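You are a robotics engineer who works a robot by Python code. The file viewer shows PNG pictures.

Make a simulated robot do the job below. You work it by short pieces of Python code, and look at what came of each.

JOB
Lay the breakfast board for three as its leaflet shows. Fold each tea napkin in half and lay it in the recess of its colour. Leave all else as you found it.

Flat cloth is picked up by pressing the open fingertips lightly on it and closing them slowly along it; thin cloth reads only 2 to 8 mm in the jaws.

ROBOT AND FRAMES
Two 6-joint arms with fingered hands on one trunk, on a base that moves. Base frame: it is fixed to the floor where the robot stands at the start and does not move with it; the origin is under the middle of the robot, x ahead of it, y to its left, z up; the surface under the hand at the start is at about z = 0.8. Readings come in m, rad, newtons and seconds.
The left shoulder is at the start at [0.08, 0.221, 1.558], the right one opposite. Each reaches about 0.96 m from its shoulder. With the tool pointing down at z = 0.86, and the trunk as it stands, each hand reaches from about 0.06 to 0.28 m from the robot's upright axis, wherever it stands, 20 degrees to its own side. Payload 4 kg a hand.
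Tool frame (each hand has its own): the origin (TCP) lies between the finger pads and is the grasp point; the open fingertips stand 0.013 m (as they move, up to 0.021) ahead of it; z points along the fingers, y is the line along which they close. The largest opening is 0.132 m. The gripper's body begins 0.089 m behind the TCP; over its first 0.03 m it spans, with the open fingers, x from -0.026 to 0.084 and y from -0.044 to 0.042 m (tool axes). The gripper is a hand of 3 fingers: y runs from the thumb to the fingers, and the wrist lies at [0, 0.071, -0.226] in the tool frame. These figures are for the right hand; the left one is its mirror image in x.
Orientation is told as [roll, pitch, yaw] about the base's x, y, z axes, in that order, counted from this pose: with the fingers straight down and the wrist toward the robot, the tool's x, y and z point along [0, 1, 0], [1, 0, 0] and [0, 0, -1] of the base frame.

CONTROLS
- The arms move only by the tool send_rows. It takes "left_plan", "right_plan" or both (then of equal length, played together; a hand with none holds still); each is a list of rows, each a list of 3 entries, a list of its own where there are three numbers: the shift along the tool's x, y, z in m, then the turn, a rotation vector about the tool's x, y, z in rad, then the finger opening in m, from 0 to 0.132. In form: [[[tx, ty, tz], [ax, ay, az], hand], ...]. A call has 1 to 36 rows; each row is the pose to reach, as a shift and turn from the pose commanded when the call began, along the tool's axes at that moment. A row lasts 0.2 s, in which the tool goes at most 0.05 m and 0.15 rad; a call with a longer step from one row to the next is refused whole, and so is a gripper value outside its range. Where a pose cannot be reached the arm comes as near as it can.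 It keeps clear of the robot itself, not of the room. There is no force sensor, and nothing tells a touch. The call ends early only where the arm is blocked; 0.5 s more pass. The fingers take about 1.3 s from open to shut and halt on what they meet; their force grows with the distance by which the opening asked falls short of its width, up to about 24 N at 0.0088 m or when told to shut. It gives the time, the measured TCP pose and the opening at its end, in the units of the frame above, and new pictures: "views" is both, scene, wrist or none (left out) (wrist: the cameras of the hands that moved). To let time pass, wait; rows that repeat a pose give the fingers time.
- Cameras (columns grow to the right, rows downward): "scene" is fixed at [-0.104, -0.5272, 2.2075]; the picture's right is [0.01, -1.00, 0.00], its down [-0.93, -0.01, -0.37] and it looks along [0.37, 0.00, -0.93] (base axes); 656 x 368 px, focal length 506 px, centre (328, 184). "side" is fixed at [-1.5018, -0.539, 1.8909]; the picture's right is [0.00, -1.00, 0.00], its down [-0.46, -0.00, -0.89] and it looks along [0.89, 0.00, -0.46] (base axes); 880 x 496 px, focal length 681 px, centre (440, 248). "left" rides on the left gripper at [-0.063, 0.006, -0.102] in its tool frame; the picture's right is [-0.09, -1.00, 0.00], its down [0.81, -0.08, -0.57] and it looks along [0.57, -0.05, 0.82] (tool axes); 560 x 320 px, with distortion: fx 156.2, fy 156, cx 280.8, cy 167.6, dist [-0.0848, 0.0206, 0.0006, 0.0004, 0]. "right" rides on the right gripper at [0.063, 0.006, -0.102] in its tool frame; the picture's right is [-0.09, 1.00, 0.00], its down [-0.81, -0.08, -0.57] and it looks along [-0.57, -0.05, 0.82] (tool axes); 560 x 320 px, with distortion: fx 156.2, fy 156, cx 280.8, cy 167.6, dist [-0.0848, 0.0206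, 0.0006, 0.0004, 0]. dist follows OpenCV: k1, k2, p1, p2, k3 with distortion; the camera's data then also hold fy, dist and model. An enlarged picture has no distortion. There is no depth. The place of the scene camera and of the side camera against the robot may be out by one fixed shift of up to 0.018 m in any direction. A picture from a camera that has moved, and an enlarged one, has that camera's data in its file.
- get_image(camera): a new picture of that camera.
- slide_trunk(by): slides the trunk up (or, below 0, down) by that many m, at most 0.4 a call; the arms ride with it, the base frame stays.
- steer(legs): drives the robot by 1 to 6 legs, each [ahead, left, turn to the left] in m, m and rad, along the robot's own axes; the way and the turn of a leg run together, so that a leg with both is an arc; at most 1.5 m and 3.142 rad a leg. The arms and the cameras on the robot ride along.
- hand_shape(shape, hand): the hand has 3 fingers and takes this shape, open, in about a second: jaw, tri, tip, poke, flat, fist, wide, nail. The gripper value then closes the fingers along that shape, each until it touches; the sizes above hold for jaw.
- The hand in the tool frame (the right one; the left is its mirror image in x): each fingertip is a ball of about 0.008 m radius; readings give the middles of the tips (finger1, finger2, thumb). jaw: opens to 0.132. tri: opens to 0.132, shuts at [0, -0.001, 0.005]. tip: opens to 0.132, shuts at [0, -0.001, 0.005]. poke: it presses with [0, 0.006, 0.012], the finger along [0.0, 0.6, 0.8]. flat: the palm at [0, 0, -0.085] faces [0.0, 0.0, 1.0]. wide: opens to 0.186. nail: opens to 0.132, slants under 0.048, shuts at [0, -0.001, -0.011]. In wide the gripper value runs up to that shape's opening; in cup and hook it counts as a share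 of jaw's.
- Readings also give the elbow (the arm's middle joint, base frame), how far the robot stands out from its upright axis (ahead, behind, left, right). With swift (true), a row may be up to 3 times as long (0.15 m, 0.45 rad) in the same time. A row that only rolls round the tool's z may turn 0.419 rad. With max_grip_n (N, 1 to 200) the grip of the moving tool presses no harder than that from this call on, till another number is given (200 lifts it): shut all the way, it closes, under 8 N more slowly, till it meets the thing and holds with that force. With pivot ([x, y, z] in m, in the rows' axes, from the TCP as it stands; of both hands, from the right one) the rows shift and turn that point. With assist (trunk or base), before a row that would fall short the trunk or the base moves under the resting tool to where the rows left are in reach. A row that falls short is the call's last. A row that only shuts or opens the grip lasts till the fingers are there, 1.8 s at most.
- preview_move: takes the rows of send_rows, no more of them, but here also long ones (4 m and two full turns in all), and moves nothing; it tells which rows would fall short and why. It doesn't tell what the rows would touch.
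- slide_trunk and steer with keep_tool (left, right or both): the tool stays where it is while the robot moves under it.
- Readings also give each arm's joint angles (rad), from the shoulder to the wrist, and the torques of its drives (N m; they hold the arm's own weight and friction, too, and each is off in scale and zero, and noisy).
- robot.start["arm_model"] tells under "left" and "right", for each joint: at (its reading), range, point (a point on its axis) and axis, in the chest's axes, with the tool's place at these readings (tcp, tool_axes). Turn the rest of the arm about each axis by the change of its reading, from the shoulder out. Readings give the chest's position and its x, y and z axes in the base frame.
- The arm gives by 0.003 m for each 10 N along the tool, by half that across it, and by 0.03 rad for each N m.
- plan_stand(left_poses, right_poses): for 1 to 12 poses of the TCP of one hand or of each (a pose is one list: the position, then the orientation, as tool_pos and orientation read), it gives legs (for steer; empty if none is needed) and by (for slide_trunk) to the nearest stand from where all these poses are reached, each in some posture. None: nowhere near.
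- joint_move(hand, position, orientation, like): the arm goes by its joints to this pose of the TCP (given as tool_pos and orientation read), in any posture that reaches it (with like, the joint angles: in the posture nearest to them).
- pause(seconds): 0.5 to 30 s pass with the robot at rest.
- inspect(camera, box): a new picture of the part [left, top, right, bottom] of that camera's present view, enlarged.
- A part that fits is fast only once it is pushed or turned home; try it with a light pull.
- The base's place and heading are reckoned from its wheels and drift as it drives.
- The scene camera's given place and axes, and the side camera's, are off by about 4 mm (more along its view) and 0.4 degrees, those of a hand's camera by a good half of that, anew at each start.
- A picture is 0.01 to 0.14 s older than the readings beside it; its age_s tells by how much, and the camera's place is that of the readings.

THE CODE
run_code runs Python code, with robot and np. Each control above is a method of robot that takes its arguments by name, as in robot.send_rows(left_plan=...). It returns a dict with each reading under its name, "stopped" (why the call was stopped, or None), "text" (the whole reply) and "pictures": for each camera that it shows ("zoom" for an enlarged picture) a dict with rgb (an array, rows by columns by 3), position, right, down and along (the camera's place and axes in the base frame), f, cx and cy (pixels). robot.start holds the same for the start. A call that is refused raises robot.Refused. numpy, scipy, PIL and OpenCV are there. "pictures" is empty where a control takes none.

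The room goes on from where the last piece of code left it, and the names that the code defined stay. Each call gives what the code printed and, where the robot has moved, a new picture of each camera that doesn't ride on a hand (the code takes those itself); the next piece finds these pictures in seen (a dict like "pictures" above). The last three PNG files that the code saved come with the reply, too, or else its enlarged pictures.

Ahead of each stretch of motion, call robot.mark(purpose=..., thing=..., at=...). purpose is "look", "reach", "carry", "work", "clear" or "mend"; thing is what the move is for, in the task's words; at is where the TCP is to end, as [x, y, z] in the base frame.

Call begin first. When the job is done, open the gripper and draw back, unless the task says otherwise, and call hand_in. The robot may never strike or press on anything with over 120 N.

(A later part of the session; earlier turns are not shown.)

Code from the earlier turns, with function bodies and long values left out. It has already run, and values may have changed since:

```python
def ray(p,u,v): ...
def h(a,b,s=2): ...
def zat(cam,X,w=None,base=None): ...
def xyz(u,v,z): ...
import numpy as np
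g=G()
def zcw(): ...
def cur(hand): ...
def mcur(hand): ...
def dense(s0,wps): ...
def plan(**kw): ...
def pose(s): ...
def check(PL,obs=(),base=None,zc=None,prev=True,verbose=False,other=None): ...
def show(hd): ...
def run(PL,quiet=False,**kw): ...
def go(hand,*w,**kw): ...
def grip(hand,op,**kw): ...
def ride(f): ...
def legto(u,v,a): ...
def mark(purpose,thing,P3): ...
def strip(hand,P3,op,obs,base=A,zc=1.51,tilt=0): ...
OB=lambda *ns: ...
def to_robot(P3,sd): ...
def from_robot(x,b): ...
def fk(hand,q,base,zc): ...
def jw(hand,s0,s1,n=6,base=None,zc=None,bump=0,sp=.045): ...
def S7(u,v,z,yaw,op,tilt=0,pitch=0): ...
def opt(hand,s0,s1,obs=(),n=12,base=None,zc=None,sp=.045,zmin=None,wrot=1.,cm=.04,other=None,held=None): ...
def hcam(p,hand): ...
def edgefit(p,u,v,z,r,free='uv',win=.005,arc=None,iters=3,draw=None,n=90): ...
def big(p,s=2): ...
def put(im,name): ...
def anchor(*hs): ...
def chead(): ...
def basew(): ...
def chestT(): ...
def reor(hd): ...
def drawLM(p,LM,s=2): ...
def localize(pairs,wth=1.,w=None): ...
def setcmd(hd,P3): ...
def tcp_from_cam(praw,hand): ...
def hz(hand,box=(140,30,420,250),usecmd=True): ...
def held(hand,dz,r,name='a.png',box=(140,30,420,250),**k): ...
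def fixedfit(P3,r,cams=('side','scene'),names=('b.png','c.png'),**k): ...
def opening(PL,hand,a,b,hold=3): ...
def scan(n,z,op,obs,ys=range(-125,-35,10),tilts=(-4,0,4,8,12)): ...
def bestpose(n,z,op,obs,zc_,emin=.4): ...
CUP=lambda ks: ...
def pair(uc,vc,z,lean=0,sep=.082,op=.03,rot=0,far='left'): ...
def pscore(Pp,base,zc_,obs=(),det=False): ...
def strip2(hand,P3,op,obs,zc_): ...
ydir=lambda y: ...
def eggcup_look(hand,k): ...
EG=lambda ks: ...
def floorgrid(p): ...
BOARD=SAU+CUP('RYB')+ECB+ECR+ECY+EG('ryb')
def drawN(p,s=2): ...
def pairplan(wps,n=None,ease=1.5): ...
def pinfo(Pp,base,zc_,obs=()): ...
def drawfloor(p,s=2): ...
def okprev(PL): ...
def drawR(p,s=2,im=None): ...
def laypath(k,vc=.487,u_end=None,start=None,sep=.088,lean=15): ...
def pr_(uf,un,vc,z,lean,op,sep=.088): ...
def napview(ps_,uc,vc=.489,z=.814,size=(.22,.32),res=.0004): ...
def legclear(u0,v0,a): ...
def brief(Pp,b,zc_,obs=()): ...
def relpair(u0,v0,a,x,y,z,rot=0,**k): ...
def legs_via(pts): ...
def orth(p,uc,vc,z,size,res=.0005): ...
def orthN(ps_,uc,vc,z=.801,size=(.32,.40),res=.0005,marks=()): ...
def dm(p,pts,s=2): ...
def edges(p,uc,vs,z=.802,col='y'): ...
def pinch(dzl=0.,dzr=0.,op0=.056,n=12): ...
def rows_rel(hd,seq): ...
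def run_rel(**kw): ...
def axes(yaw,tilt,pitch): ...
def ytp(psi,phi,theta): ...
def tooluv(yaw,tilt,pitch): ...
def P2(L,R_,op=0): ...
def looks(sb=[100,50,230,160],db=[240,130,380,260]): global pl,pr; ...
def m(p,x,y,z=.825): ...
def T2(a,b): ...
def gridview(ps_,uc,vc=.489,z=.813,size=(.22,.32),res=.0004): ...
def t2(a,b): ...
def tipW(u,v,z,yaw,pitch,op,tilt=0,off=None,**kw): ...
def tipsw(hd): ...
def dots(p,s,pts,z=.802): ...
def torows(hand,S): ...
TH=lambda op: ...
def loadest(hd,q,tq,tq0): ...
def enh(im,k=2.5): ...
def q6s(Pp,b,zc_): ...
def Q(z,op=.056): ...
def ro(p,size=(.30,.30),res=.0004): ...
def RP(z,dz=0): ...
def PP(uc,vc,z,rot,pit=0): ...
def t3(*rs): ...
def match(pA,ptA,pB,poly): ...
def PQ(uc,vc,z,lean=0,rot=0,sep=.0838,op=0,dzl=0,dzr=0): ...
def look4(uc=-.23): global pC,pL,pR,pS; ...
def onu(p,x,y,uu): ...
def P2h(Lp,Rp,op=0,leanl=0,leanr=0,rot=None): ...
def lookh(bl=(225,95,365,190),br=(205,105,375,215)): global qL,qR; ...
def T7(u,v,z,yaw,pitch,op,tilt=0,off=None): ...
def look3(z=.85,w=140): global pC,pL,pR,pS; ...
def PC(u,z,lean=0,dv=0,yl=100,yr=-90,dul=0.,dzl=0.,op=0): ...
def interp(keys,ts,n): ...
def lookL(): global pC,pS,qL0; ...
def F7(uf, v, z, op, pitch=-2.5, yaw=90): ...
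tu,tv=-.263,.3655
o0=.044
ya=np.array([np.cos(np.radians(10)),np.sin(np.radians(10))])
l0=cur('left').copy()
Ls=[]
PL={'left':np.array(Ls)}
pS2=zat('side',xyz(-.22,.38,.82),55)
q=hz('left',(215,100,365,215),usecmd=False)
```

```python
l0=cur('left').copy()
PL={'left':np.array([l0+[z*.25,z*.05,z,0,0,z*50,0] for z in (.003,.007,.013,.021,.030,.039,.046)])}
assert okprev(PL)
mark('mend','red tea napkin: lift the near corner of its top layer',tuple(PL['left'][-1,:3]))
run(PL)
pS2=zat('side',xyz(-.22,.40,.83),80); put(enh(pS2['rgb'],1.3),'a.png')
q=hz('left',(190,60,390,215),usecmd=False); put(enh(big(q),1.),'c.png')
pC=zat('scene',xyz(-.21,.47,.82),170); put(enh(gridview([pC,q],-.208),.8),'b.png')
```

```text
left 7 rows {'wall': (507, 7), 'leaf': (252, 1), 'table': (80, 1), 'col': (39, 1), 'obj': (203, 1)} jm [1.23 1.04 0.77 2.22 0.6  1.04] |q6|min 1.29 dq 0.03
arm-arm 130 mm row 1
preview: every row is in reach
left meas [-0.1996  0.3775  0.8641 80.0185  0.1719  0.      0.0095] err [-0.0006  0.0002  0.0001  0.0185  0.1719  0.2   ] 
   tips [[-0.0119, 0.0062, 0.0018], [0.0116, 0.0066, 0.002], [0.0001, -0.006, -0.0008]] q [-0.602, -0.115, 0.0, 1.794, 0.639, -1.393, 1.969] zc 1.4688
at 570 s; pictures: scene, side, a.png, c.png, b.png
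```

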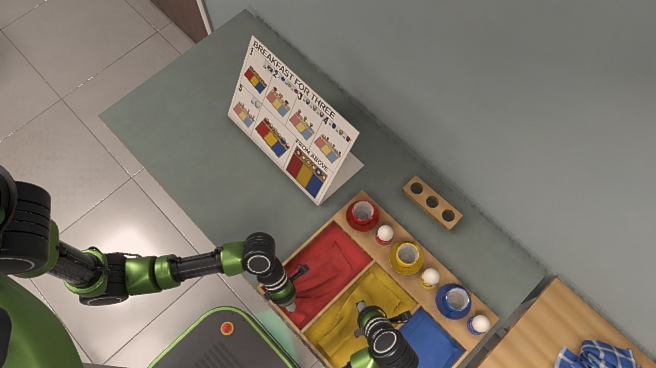

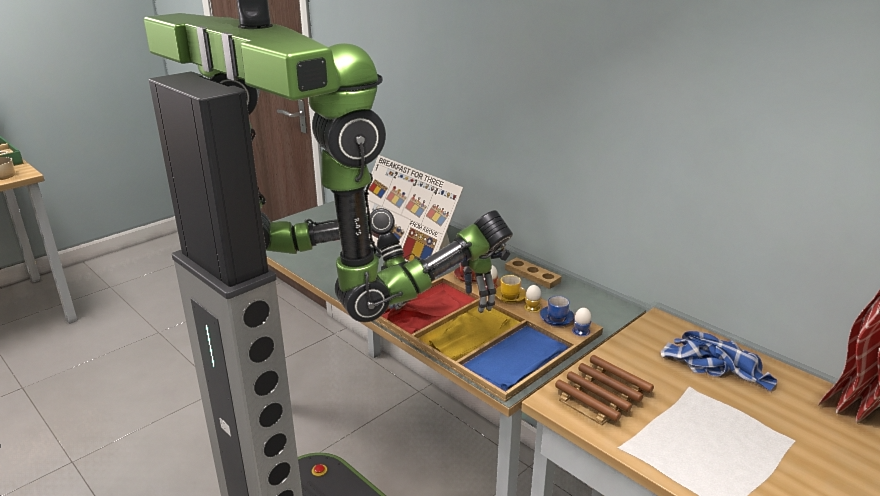

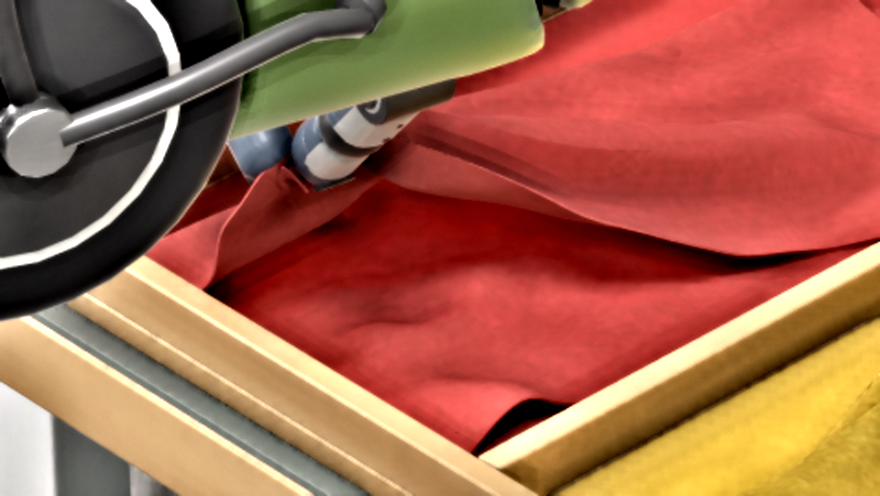

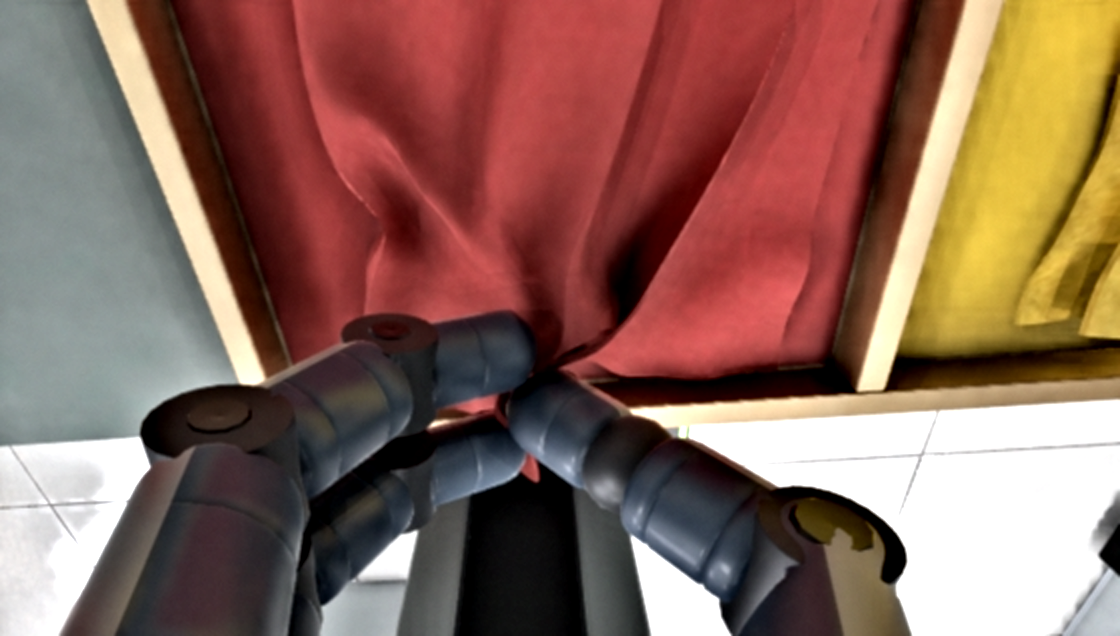

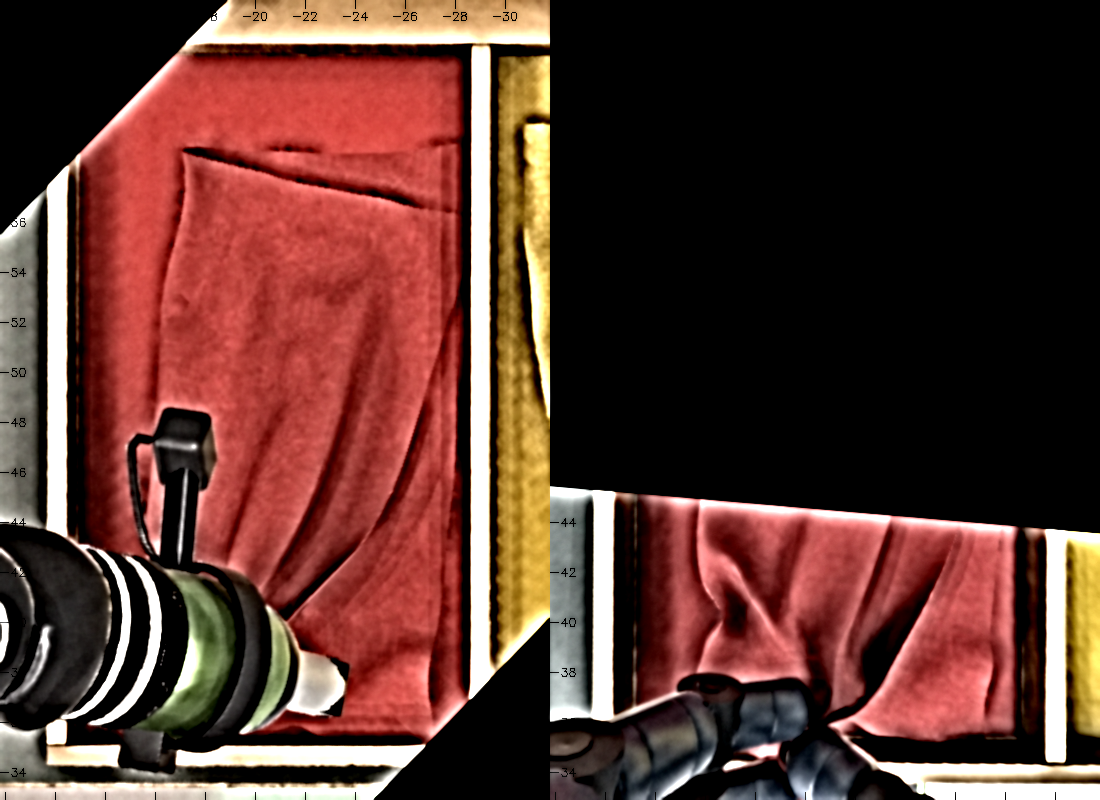

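```python
pC2=zat('scene',xyz(-.25,.565,.815),80); put(enh(big(pC2),1.6),'b.png')
anchor('right')
print(cur('left'),cur('right'))
b=basew(); zc_=zcw()
for yw in (-90,-100,-110):
    for vv in (.548,.578):
        Pp={'left':S7(-.222,.402,.822,85,0,0,0),'right':np.array(T7(-.258,vv,.818,yw,-20,.04))}
        print(yw,vv,Pp['right'].round(3),brief(Pp,b,zc_,BOARD))
print(mcur('left'))
```

```text
[-0.199   0.3773  0.864  80.      0.     -0.2     0.    ] [  -0.4209    0.4636    0.9497 -112.        0.        0.        0.08  ]
-90 0.548 [ -0.284   0.548   0.832 -90.      0.    -20.      0.04 ] s40 aa4 el1.59/1.38
-90 0.578 [ -0.284   0.578   0.832 -90.      0.    -20.      0.04 ] s39 aa32 el1.59/1.26
-100 0.548 [  -0.283    0.544    0.832 -100.       0.     -20.       0.04 ] s40 aa5 el1.59/1.39
-100 0.578 [  -0.283    0.574    0.832 -100.       0.     -20.       0.04 ] s38 aa33 el1.59/1.27
-110 0.548 [  -0.282    0.539    0.832 -110.       0.     -20.       0.04 ] s40 aa8 el1.59/1.40
-110 0.578 [  -0.282    0.569    0.832 -110.       0.     -20.       0.04 ] s40 aa37 el1.59/1.28
[-0.1996  0.3775  0.8641 80.0185  0.1719  0.      0.0095]
at 570 s; pictures: b.png
```

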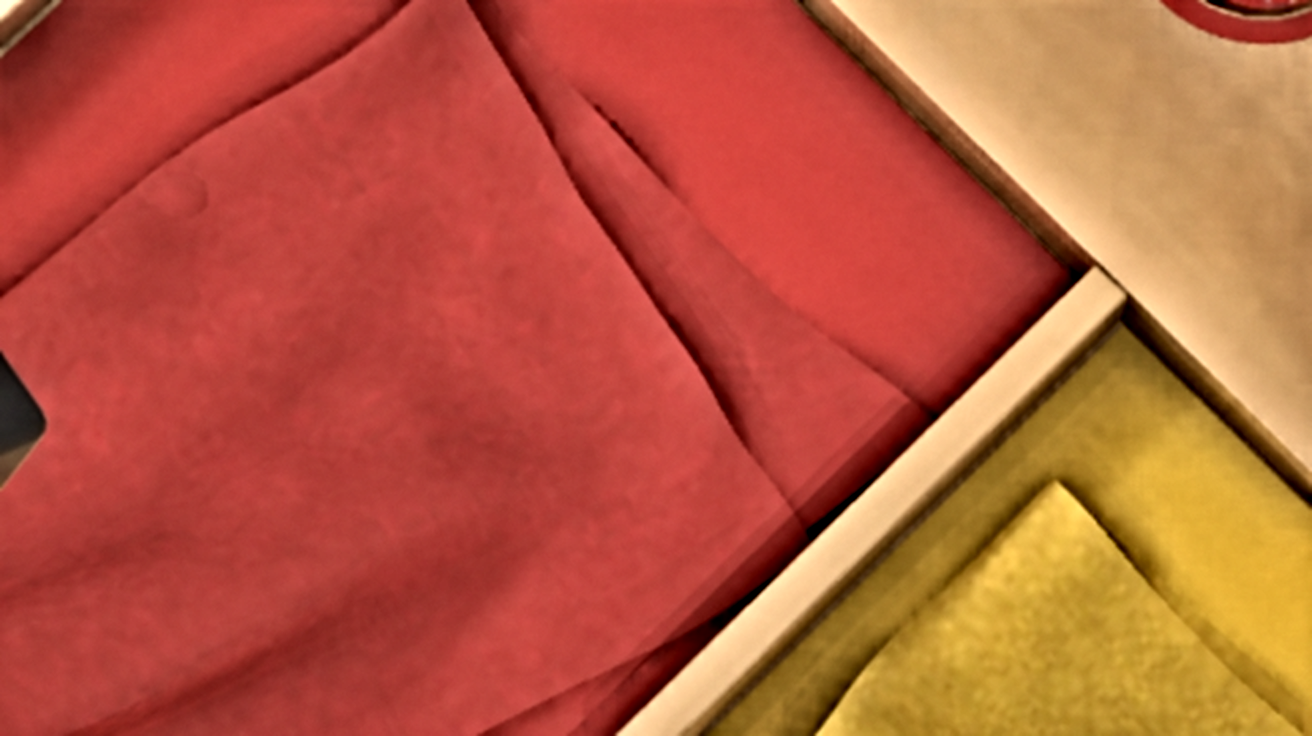

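```python
res=[]
for lv in (.39,.40):
 for ly in (75,90):
  for lp in (0,8):
    for yw in (-95,-115):
      for (pit,op,mode) in ((-20,.04,'t'),(8,.02,'f')):
        off=TH(op) if mode=='t' else [0,op/2+.008,.005]
        Pp={'left':S7(-.222,lv,.822,ly,0,0,lp),'right':np.array(T7(-.258,.548,.818,yw,pit,op,off=off))}
        o=pinfo(Pp,b,zc_,BOARD)
        if o is not None: res.append((round(o[1]*1000),round(o[0]*1000),lv,ly,lp,yw,mode))
res.sort(reverse=True)
for r_0 in res: print(r_0)
```

```text
(34, 41, 0.39, 90, 8, -95, 'f')
(28, 41, 0.39, 90, 8, -115, 'f')
(27, 41, 0.39, 90, 8, -115, 't')
(27, 40, 0.4, 90, 8, -95, 'f')
(25, 41, 0.39, 90, 8, -95, 't')
(24, 39, 0.39, 90, 0, -95, 'f')
(23, 39, 0.39, 90, 0, -115, 't')
(22, 40, 0.39, 75, 0, -115, 't')
(21, 40, 0.4, 90, 8, -115, 'f')
(21, 39, 0.39, 90, 0, -115, 'f')
(20, 41, 0.39, 75, 8, -95, 'f')
(20, 41, 0.39, 75, 8, -115, 't')
(19, 40, 0.4, 90, 8, -115, 't')
(18, 40, 0.4, 90, 8, -95, 't')
(18, 39, 0.39, 90, 0, -95, 't')
(17, 41, 0.39, 75, 8, -115, 'f')
(17, 40, 0.39, 75, 0, -115, 'f')
(16, 40, 0.39, 75, 0, -95, 'f')
(16, 39, 0.4, 90, 0, -95, 'f')
(15, 41, 0.39, 75, 8, -95, 't')
(14, 40, 0.39, 75, 0, -95, 't')
(13, 43, 0.4, 75, 8, -95, 'f')
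(13, 42, 0.4, 75, 0, -115, 't')
(13, 39, 0.4, 90, 0, -115, 't')
(12, 39, 0.4, 90, 0, -115, 'f')
(10, 43, 0.4, 75, 8, -115, 't')
(9, 43, 0.4, 75, 8, -115, 'f')
(9, 39, 0.4, 90, 0, -95, 't')
(8, 42, 0.4, 75, 0, -95, 'f')
(7, 42, 0.4, 75, 0, -115, 'f')
(6, 43, 0.4, 75, 8, -95, 't')
(5, 42, 0.4, 75, 0, -95, 't')
at 570 s; pictures: none, as the robot has not moved
```

```python
l0=cur('left').copy(); r0=cur('right').copy()
lk=[l0,[-.214,.388,.848,85,0,2,0],[-.226,.394,.830,90,0,4,0],[-.228,.395,.8172,90,0,4,0]]
Lp=interp(lk,[0,3,6,9],9)
rk=[r0,T7(-.325,.515,.905,-113,-8,.06),T7(-.268,.548,.855,-115,-19,.042),T7(-.258,.551,.830,-115,-20,.04),T7(-.258,.551,.8176,-115,-20,.04)]
Rp=interp(rk,[0,3.5,7,9.5,12],12)
Rs=[T7(-.258+.003*t,.551+.028*t,.8176,-115,-20,.04) for t in (0,.08,.22,.4,.6,.78,.92,1.)]
Rp=np.vstack([Rp,Rs]); Lp=np.vstack([Lp]+[Lp[-1:]]*(len(Rp)-len(Lp)))
PL={'left':Lp,'right':Rp}
print(np.c_[Lp[:,:4],Rp].round(3))
assert okprev(PL)
mark('mend','red tea napkin: slide the far corner of its top layer back',tuple(Rp[-1,:3]))
run(PL)
print(tipsw('left').round(4),tipsw('right').round(4),g.st['left_joint torques'],g.st['right_joint torques'])
pC=zat('scene',xyz(-.21,.49,.82),170); qR=hz('right',(130,20,430,230),usecmd=False); qL=hz('left',(170,20,410,215),usecmd=False)
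put(enh(gridview([pC,qR,qL],-.208),.8),'b.png'); put(np.vstack([enh(big(qR),1.),enh(big(qL),1.)]),'c.png')
pS=zat('side',xyz(-.22,.49,.83),130); put(enh(pS['rgb'],1.),'a.png')
```

```text
[[  -0.204    0.381    0.859   81.667   -0.404    0.474    0.941 -112.193
     0.      -1.993    0.074]
 [  -0.209    0.385    0.854   83.333   -0.387    0.484    0.931 -112.472
     0.      -4.237    0.068]
 [  -0.214    0.388    0.848   85.      -0.369    0.495    0.92  -112.813
     0.      -6.698    0.063]
 [  -0.219    0.391    0.842   87.037   -0.35     0.506    0.908 -113.251
     0.      -9.54     0.057]
 [  -0.223    0.393    0.836   89.074   -0.327    0.519    0.895 -113.974
     0.     -13.376    0.051]
 [  -0.226    0.394    0.83    90.      -0.306    0.53     0.881 -114.681
     0.     -17.012    0.045]
 [  -0.227    0.395    0.825   90.      -0.293    0.537    0.869 -115.
     0.     -19.       0.042]
 [  -0.228    0.395    0.821   90.      -0.286    0.539    0.857 -115.
     0.     -19.597    0.041]
 [  -0.228    0.395    0.817   90.      -0.282    0.54     0.847 -115.
     0.     -19.95     0.04 ]
 [  -0.228    0.395    0.817   90.      -0.281    0.54     0.84  -115.
     0.     -20.       0.04 ]
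 [  -0.228    0.395    0.817   90.      -0.281    0.54     0.835 -115.
     0.     -20.       0.04 ]
 [  -0.228    0.395    0.817   90.      -0.281    0.54     0.831 -115.
     0.     -20.       0.04 ]
 [  -0.228    0.395    0.817   90.      -0.281    0.54     0.831 -115.
     0.     -20.       0.04 ]
 [  -0.228    0.395    0.817   90.      -0.281    0.542    0.831 -115.
     0.     -20.       0.04 ]
 [  -0.228    0.395    0.817   90.      -0.281    0.546    0.831 -115.
     0.     -20.       0.04 ]
 [  -0.228    0.395    0.817   90.      -0.28     0.551    0.831 -115.
     0.     -20.       0.04 ]
 [  -0.228    0.395    0.817   90.      -0.28     0.557    0.831 -115.
     0.     -20.       0.04 ]
 [  -0.228    0.395    0.817   90.      -0.279    0.562    0.831 -115.
     0.     -20.       0.04 ]
 [  -0.228    0.395    0.817   90.      -0.279    0.566    0.831 -115.
     0.     -20.       0.04 ]
 [  -0.228    0.395    0.817   90.      -0.278    0.568    0.831 -115.
     0.     -20.       0.04 ]]
left 20 rows {'wall': (489, 9), 'leaf': (233, 9), 'table': (69, 9), 'col': (39, 9), 'obj': (182, 9)} jm [1.26 1.05 0.79 2.18 0.64 0.97] |q6|min 1.14 dq 0.05
right 20 rows {'wall': (309, 20), 'leaf': (167, 20), 'table': (104, 20), 'col': (60, 1), 'obj': (21, 20)} jm [1.63 1.09 0.59 2.2  0.26 0.76] |q6|min 1.33 dq 0.11
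arm-arm 22 mm row 13
preview: every row is in reach
left meas [-0.2286  0.395   0.821  89.9796  0.1143  4.1826  0.0092] err [-0.0006 -0.      0.0038 -0.0204  0.1143  0.1826] 
   tips [[-0.0119, 0.0062, 0.0018], [0.0116, 0.0066, 0.002], [0.0001, -0.006, -0.0008]] q [-0.623, -0.075, 0.0, 1.607, 0.682, -1.129, 2.014] zc 1.4683
right meas [  -0.2765    0.5638    0.8323 -114.5411   -0.2693  -19.9392    0.0401] err [ 0.002  -0.0043  0.001   0.4589 -0.2693  0.0608] 
   tips [[0.0123, 0.0278, 0.0045], [-0.0117, 0.028, 0.0048], [-0.0004, -0.0284, 0.0044]] q [-0.239, 0.253, 0.0, 1.295, 0.281, -1.337, 2.206] zc 1.4683
[[-0.2226  0.4069  0.8187]
 [-0.2222  0.3834  0.8185]
 [-0.2345  0.3949  0.8222]] [[-0.3068  0.5635  0.8375]
 [-0.2971  0.5415  0.8374]
 [-0.2534  0.5738  0.8185]] [-0.49, 6.51, -0.62, 4.89, 0.3, -0.09, -0.01] [0.11, 17.75, 0.71, 5.89, 0.16, 0.66, -0.02]
at 575 s; pictures: scene, side, b.png, c.png, a.png
```

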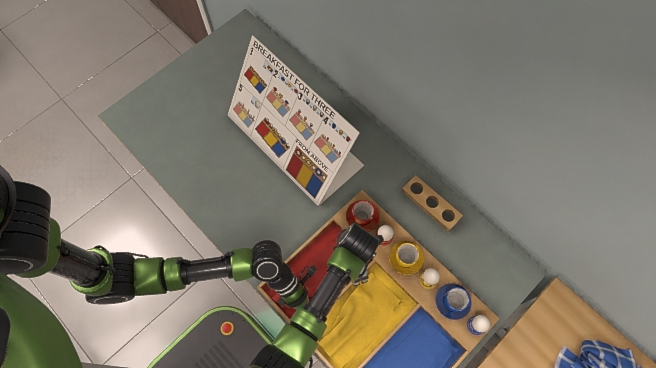

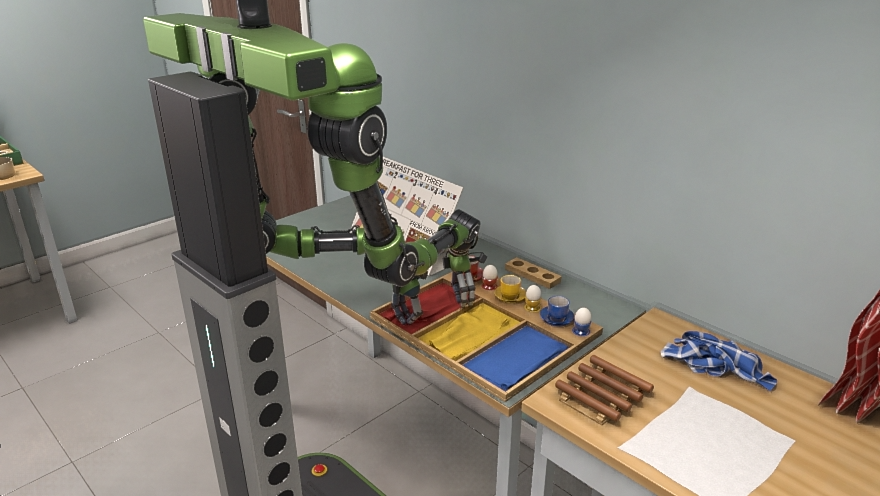

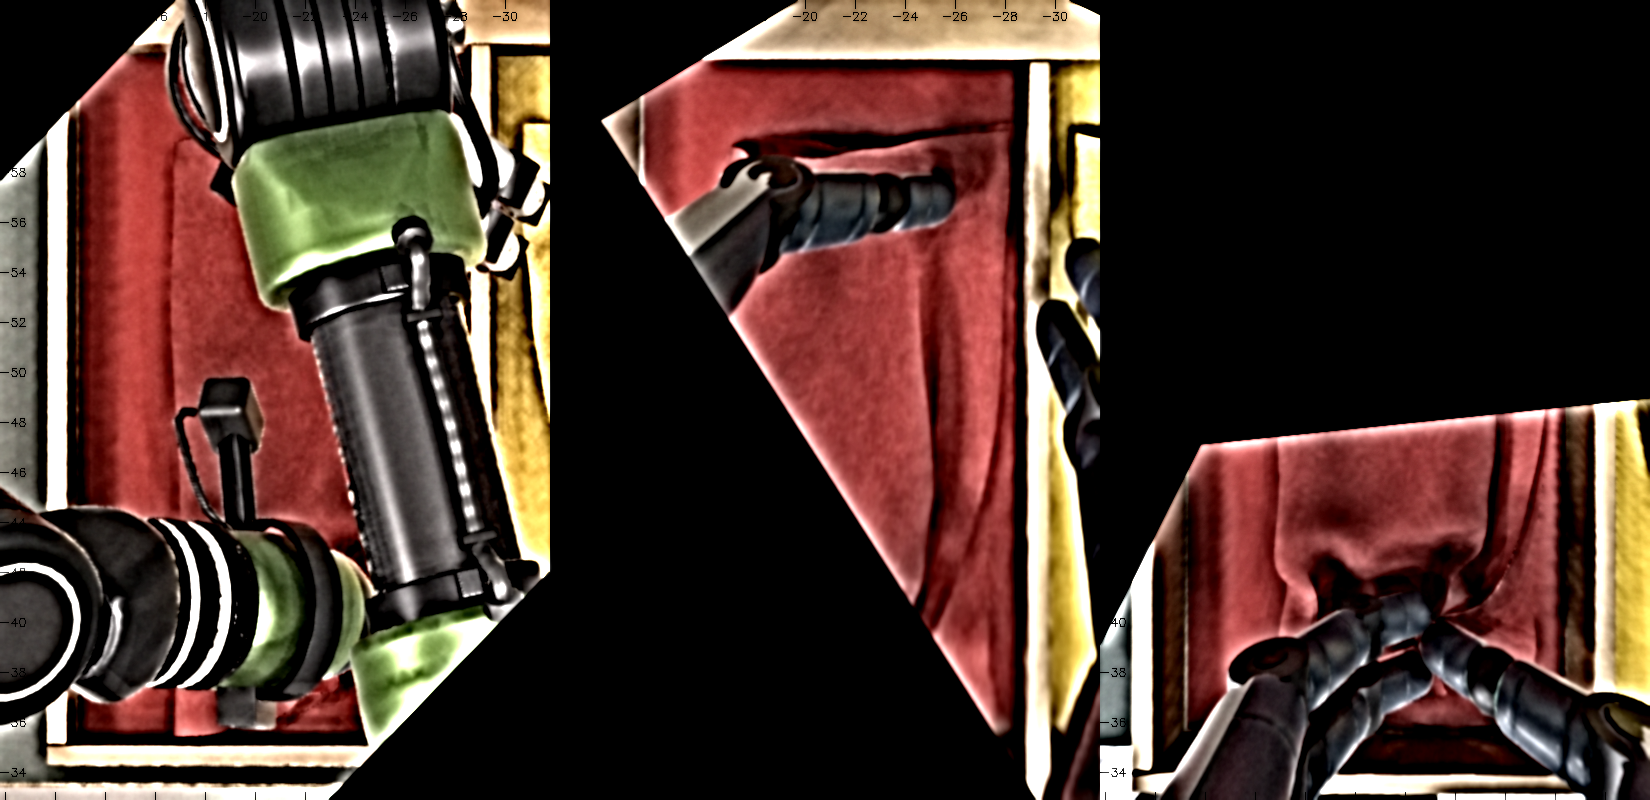

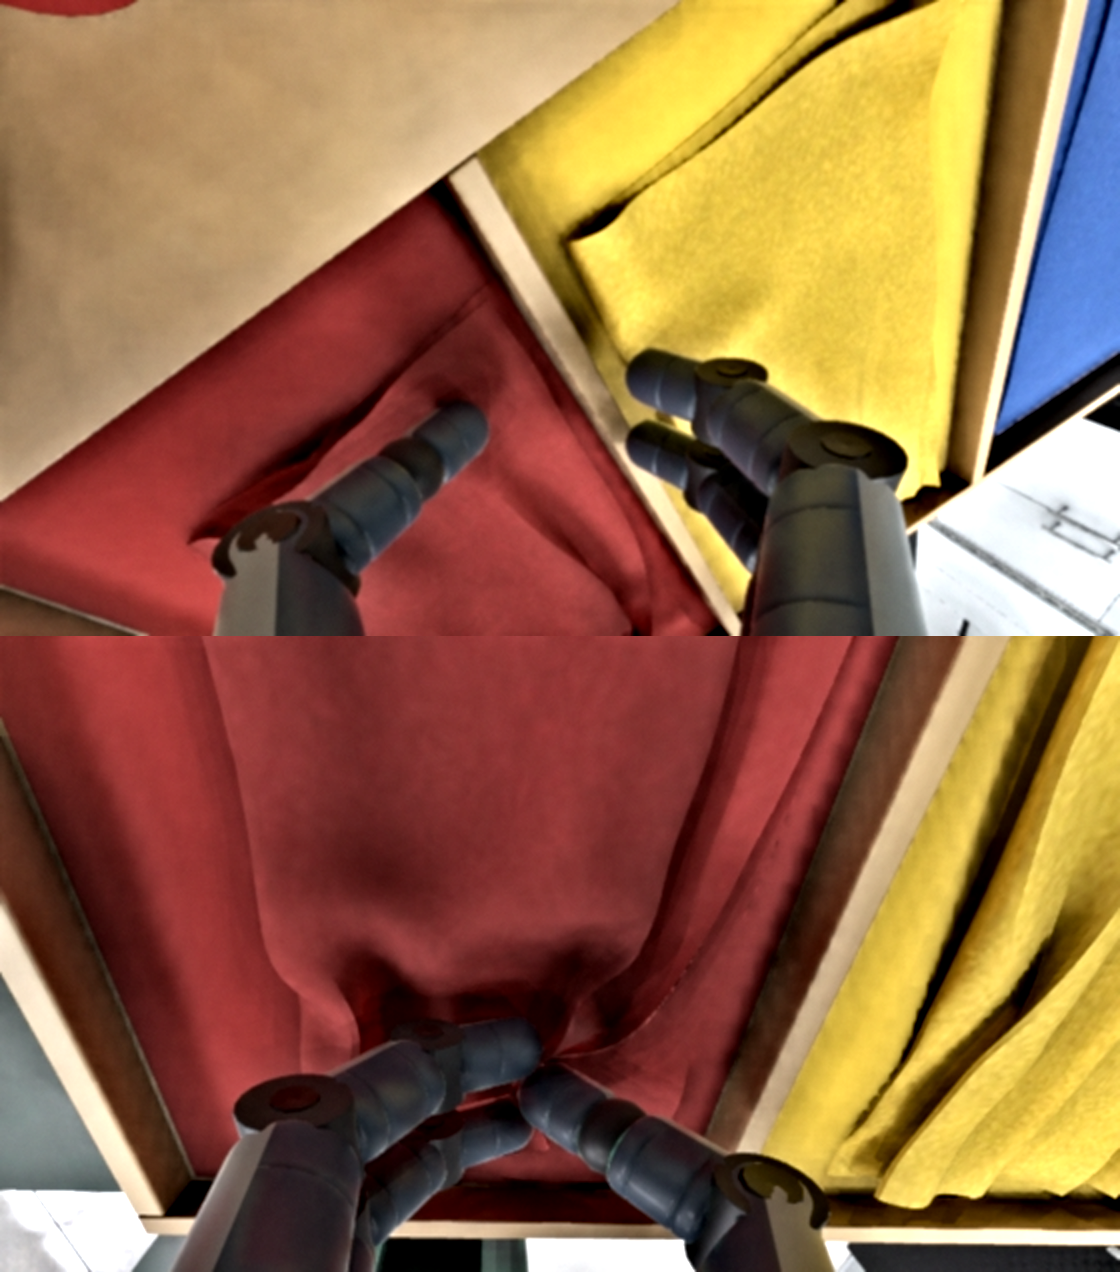

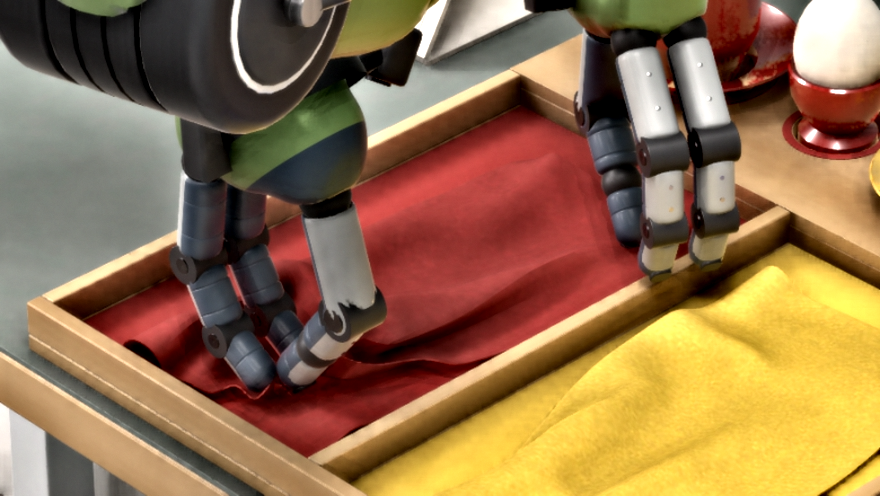

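```python
print('bottom near edge',m(qL,686,1070,.8115) if False else m(qL,686,1070-636,.8115),m(qL,675,1120-636,.8115))
Ls=[[-.228,.395,.824,90,0,3.5,0],[-.228,.393,.832,90,0,3,0],[-.228,.388,.840,90,0,2,0],[-.228,.383,.844,90,0,1,0],[-.228,.381,.845,90,0,0,0],
    [-.236,.381,.846,90,0,0,.02],[-.246,.381,.849,90,0,0,.04],[-.250,.381,.856,90,0,0,.06],[-.244,.383,.870,90,0,0,.065],[-.232,.386,.884,90,0,0,.065]]
PL={'left':np.array(Ls,float)}
assert okprev(PL)
mark('mend','red tea napkin: let its near top corner fall flat on the lower one',(-.228,.381,.845))
run(PL)
pC=zat('scene',xyz(-.21,.49,.82),170); qL=hz('left',(170,20,410,215),usecmd=False)
put(enh(gridview([pC,qL],-.208),.8),'b.png'); put(enh(big(qL),1.),'c.png')
pS=zat('side',xyz(-.22,.44,.83),100); put(enh(pS['rgb'],1.),'a.png')
```

```text
bottom near edge [-0.2718  0.4     0.8115] [-0.2734  0.383   0.8115]
left 10 rows {'wall': (489, 1), 'leaf': (236, 1), 'table': (77, 1), 'col': (37, 8), 'obj': (185, 1)} jm [1.15 1.06 0.75 2.2  0.7  0.79] |q6|min 1.15 dq 0.05
arm-arm 17 mm row 8
preview: every row is in reach
left meas [-0.2328  0.3866  0.8849 89.9876  0.1719  0.1146  0.0642] err [-0.0008  0.0006  0.0009 -0.0124  0.1719  0.1146] 
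   tips [[-0.0124, 0.04, 0.0046], [0.0116, 0.0399, 0.0047], [-0.0001, -0.0416, 0.0038]] q [-0.679, -0.07, 0.0, 1.808, 0.552, -1.302, 2.215] zc 1.4683
at 578 s; pictures: scene, side, b.png, c.png, a.png
```

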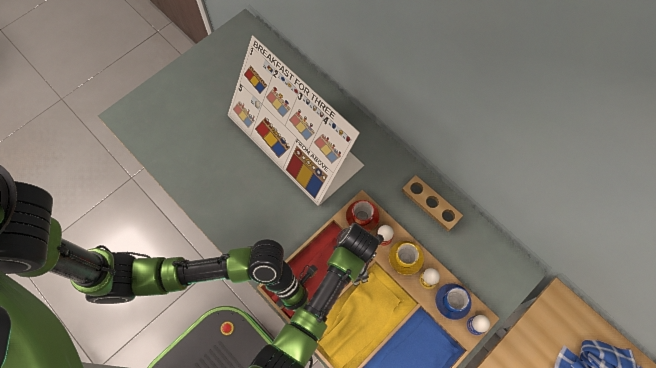

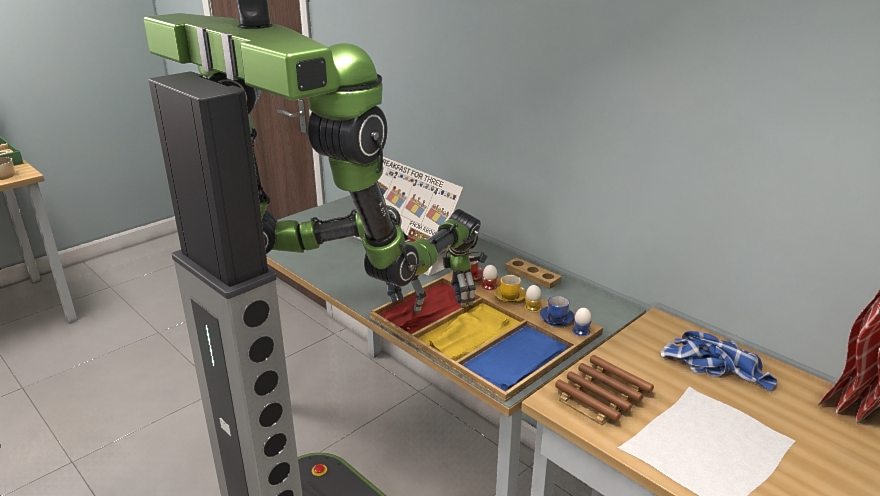

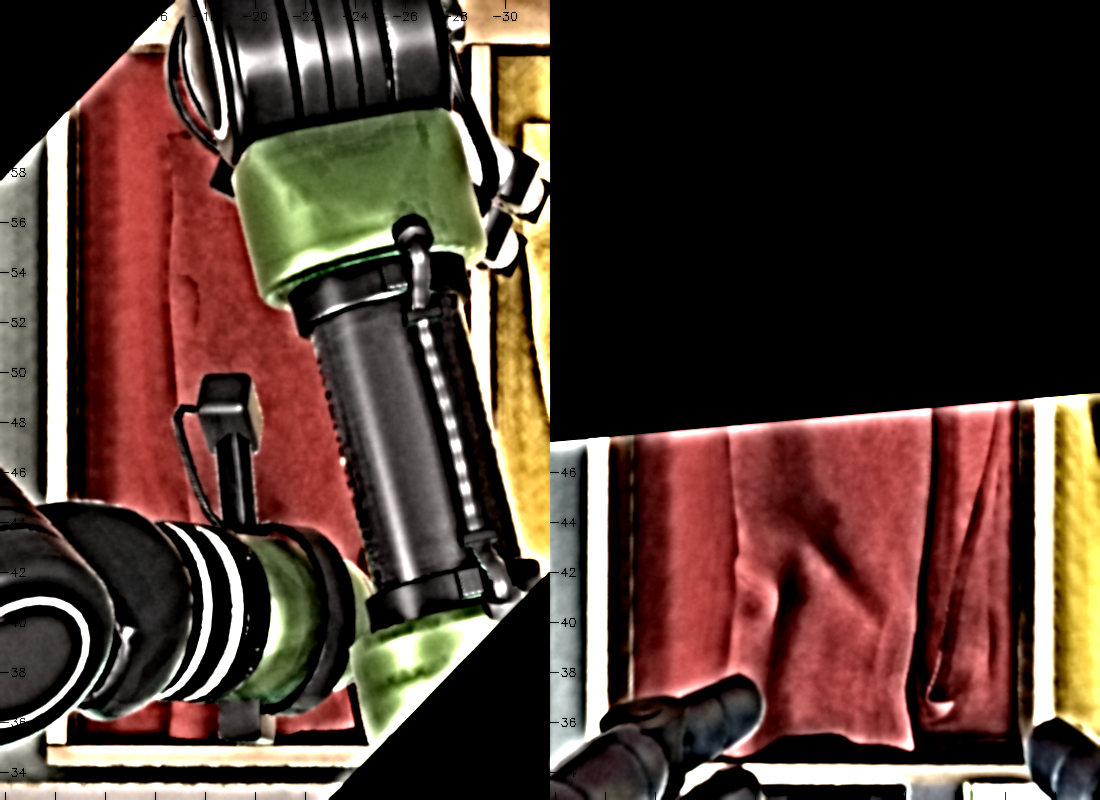

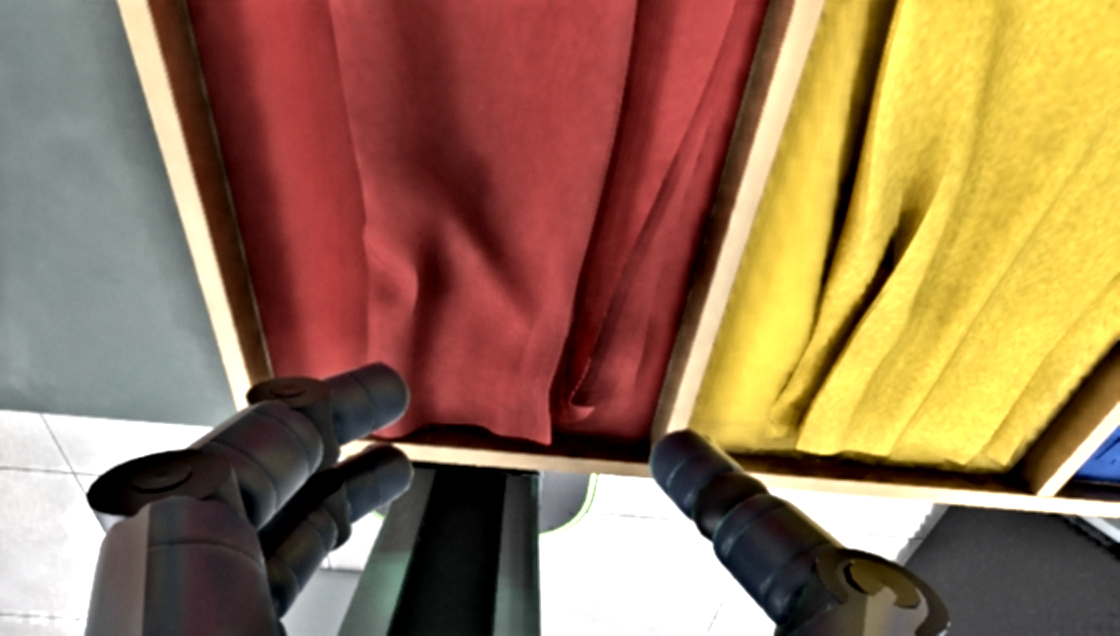

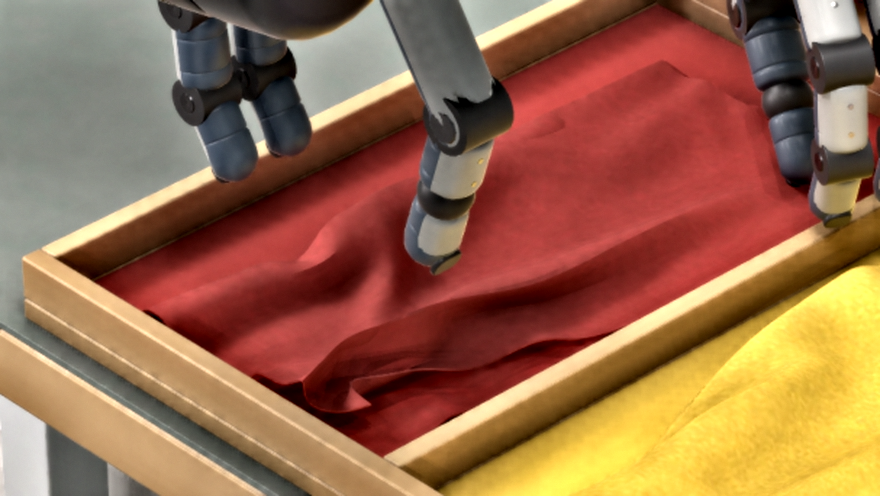

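```python
q=hz('left',(265,110,345,190),usecmd=False); put(enh(big(q),1.8),'c.png')
pS2=zat('side',xyz(-.255,.385,.815),45); put(enh(pS2['rgb'],2.),'a.png')
print('top corner',t3(ray(qL,*h(596,408)),ray(pS,371,405)),'ridge',t3(ray(qL,*h(551,443)),ray(pS,303,380)))
print('bottom edge',[m(qL,x,y,.8115) for x,y in [(650,380),(640,420),(660,330)]])
```

```text
top corner (array([-0.2586,  0.3719,  0.8204]), array([0.0002, 0.0002])) ridge (array([-0.2418,  0.3586,  0.828 ]), array([0.0001, 0.0001]))
bottom edge [array([-0.2795,  0.3816,  0.8115]), array([-0.2795,  0.3637,  0.8115]), array([-0.2785,  0.4014,  0.8115])]
at 578 s; pictures: c.png, a.png
```

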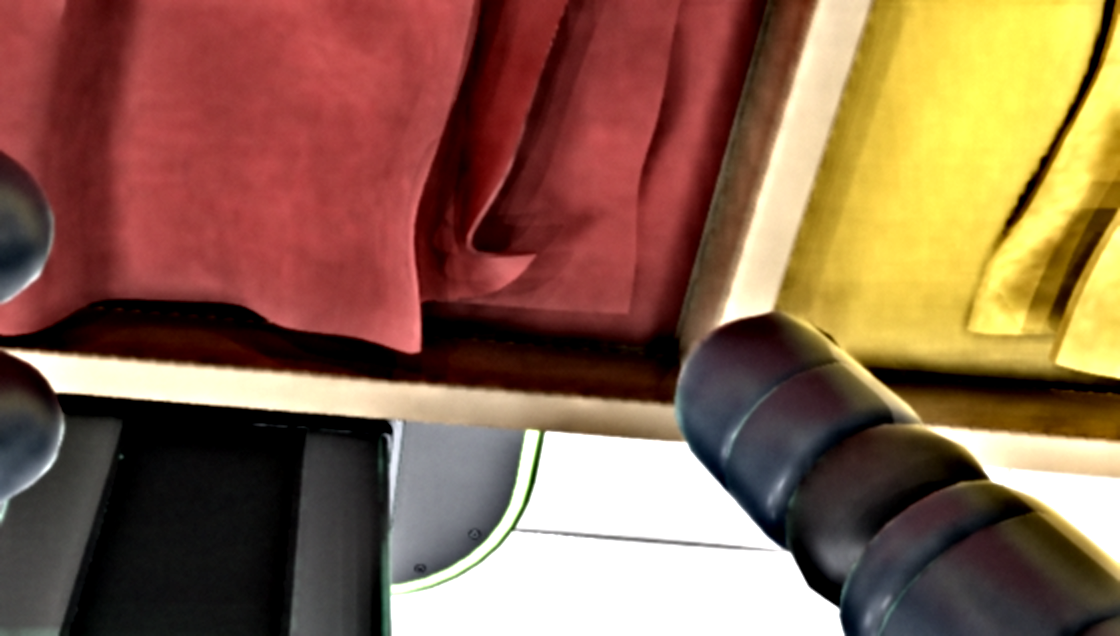

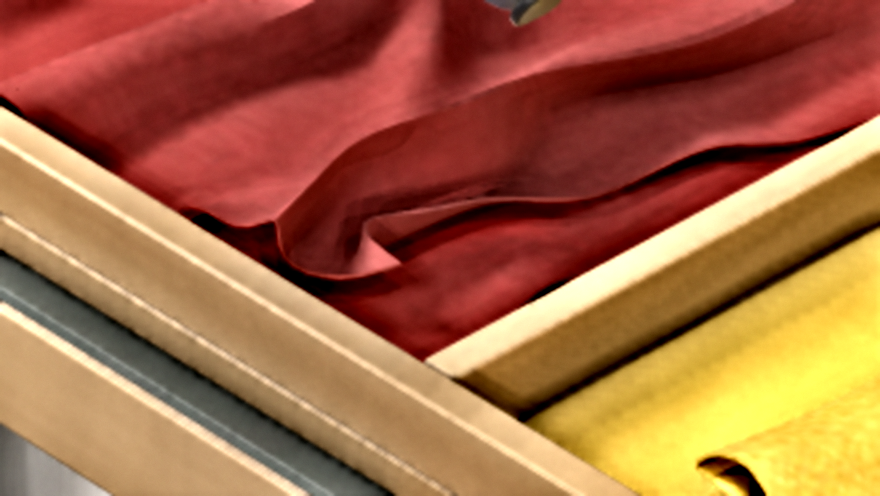

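```python
print('bottom corner',m(q,630,313,.8115))
anchor('left'); l0=cur('left').copy(); r0=cur('right').copy()
o0=.028; tu,tv=-.2495,.3695
keys=[l0,T7(-.262,.375,.858,84,0,.042),T7(-.254,tv,.836,80,-.3,.032),T7(tu,tv,.824,80,-.5,o0),T7(tu,tv,.8168,80,-.5,o0)]
A=interp(keys,[0,2.5,5,7,9.5],10)
Bs=[T7(tu,tv,.8168,80,-.5,o0)]+[T7(tu-ya[0]*d,tv-ya[1]*d,.8168,80,-.6,o0+d) for d in (.0035,.007,.0105,.014,.018,.018)]
e=Bs[-1]
Bs+=[np.array(e)+[du,dv,dz,dy,0,0,do] for du,dv,dz,dy,do in ((0,0,.007,0,0),(0,0,.02,1,.0),(.006,.004,.04,3,.01),(.02,.012,.062,6,.02),(.04,.022,.08,9,.025))]
Lp=np.vstack([A,Bs])
rk=[r0,r0+[0,0,.012,0,0,1,0],T7(-.262,.562,.865,-115,-14,.05),T7(-.325,.515,.915,-113,-6,.07),S7(-.42,.46,.95,-112,.08,0,0)]
Rp=interp(rk,[0,2,4.5,8,12],12); Rp=np.vstack([Rp]+[Rp[-1:]]*(len(Lp)-12))
PL={'left':Lp,'right':Rp}
print(Lp.round(4))
assert okprev(PL)
mark('mend','red tea napkin: stroke its near corner flat',tuple(np.array(e)[:3]))
run(PL)
pC=zat('scene',xyz(-.21,.49,.82),170); qL=hz('left',(170,20,410,215),usecmd=False)
put(enh(gridview([pC,qL],-.208),.8),'b.png'); put(enh(big(hz('left',(230,70,410,200),usecmd=False)),1.3),'c.png')
pS=zat('side',xyz(-.22,.44,.83),100); put(enh(pS['rgb'],1.),'a.png')
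```

```text
bottom corner [-0.2769  0.359   0.8115]
[[-0.2327  0.3828  0.8761 87.4665  0.      0.      0.0545]
 [-0.2324  0.3797  0.8674 85.2299  0.      0.      0.046 ]
 [-0.232   0.3773  0.8588 83.2897  0.     -0.0114  0.0401]
 [-0.231   0.3753  0.85   81.305   0.     -0.1237  0.0359]
 [-0.2297  0.374   0.842  80.0688  0.     -0.2696  0.0327]
 [-0.2283  0.3736  0.8353 80.      0.     -0.3885  0.0301]
 [-0.227   0.3735  0.8298 80.      0.     -0.4893  0.0282]
 [-0.2269  0.3735  0.8259 80.      0.     -0.5     0.028 ]
 [-0.2269  0.3735  0.8229 80.      0.     -0.5     0.028 ]
 [-0.2269  0.3735  0.821  80.      0.     -0.5     0.028 ]
 [-0.2269  0.3735  0.821  80.      0.     -0.5     0.028 ]
 [-0.2286  0.3732  0.8211 80.      0.     -0.6     0.0315]
 [-0.2303  0.3729  0.8211 80.      0.     -0.6     0.035 ]
 [-0.2321  0.3726  0.8211 80.      0.     -0.6     0.0385]
 [-0.2338  0.3723  0.8211 80.      0.     -0.6     0.042 ]
 [-0.2358  0.3719  0.8211 80.      0.     -0.6     0.046 ]
 [-0.2358  0.3719  0.8211 80.      0.     -0.6     0.046 ]
 [-0.2358  0.3719  0.8281 80.      0.     -0.6     0.046 ]
 [-0.2358  0.3719  0.8411 81.      0.     -0.6     0.046 ]
 [-0.2298  0.3759  0.8611 83.      0.     -0.6     0.056 ]
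 [-0.2158  0.3839  0.8831 86.      0.     -0.6     0.066 ]
 [-0.1958  0.3939  0.9011 89.      0.     -0.6     0.071 ]]
left 22 rows {'wall': (491, 22), 'leaf': (249, 22), 'table': (78, 10), 'col': (38, 16), 'obj': (206, 10)} jm [1.17 1.05 0.67 2.23 0.59 0.84] |q6|min 1.25 dq 0.08
right 22 rows {'wall': (310, 1), 'leaf': (169, 1), 'table': (109, 1), 'col': (55, 12), 'obj': (25, 1)} jm [1.55 1.07 0.55 2.14 0.2  0.79] |q6|min 1.35 dq 0.11
arm-arm 27 mm row 1
preview: every row is in reach
left meas [-0.1948  0.393   0.8997 89.014   0.     -0.6303  0.07  ] err [ 0.0009 -0.001  -0.0014  0.014   0.     -0.0303] 
   tips [[-0.0118, 0.0434, 0.005], [0.0118, 0.0429, 0.0051], [-0.0002, -0.0441, 0.0042]] q [-0.586, -0.106, 0.0, 1.89, 0.576, -1.403, 2.147] zc 1.468
right meas [  -0.4206    0.4577    0.9501 -111.6359   -0.2292    0.        0.0799] err [-0.0006 -0.0023  0.0001  0.3641 -0.2292  0.    ] 
   tips [[0.0122, 0.0474, 0.005], [-0.0122, 0.0479, 0.0051], [0.0003, -0.0496, 0.0039]] q [0.321, -0.089, 0.0, 2.021, 0.719, -1.808, 1.855] zc 1.468
at 583 s; pictures: scene, side, b.png, c.png, a.png
```

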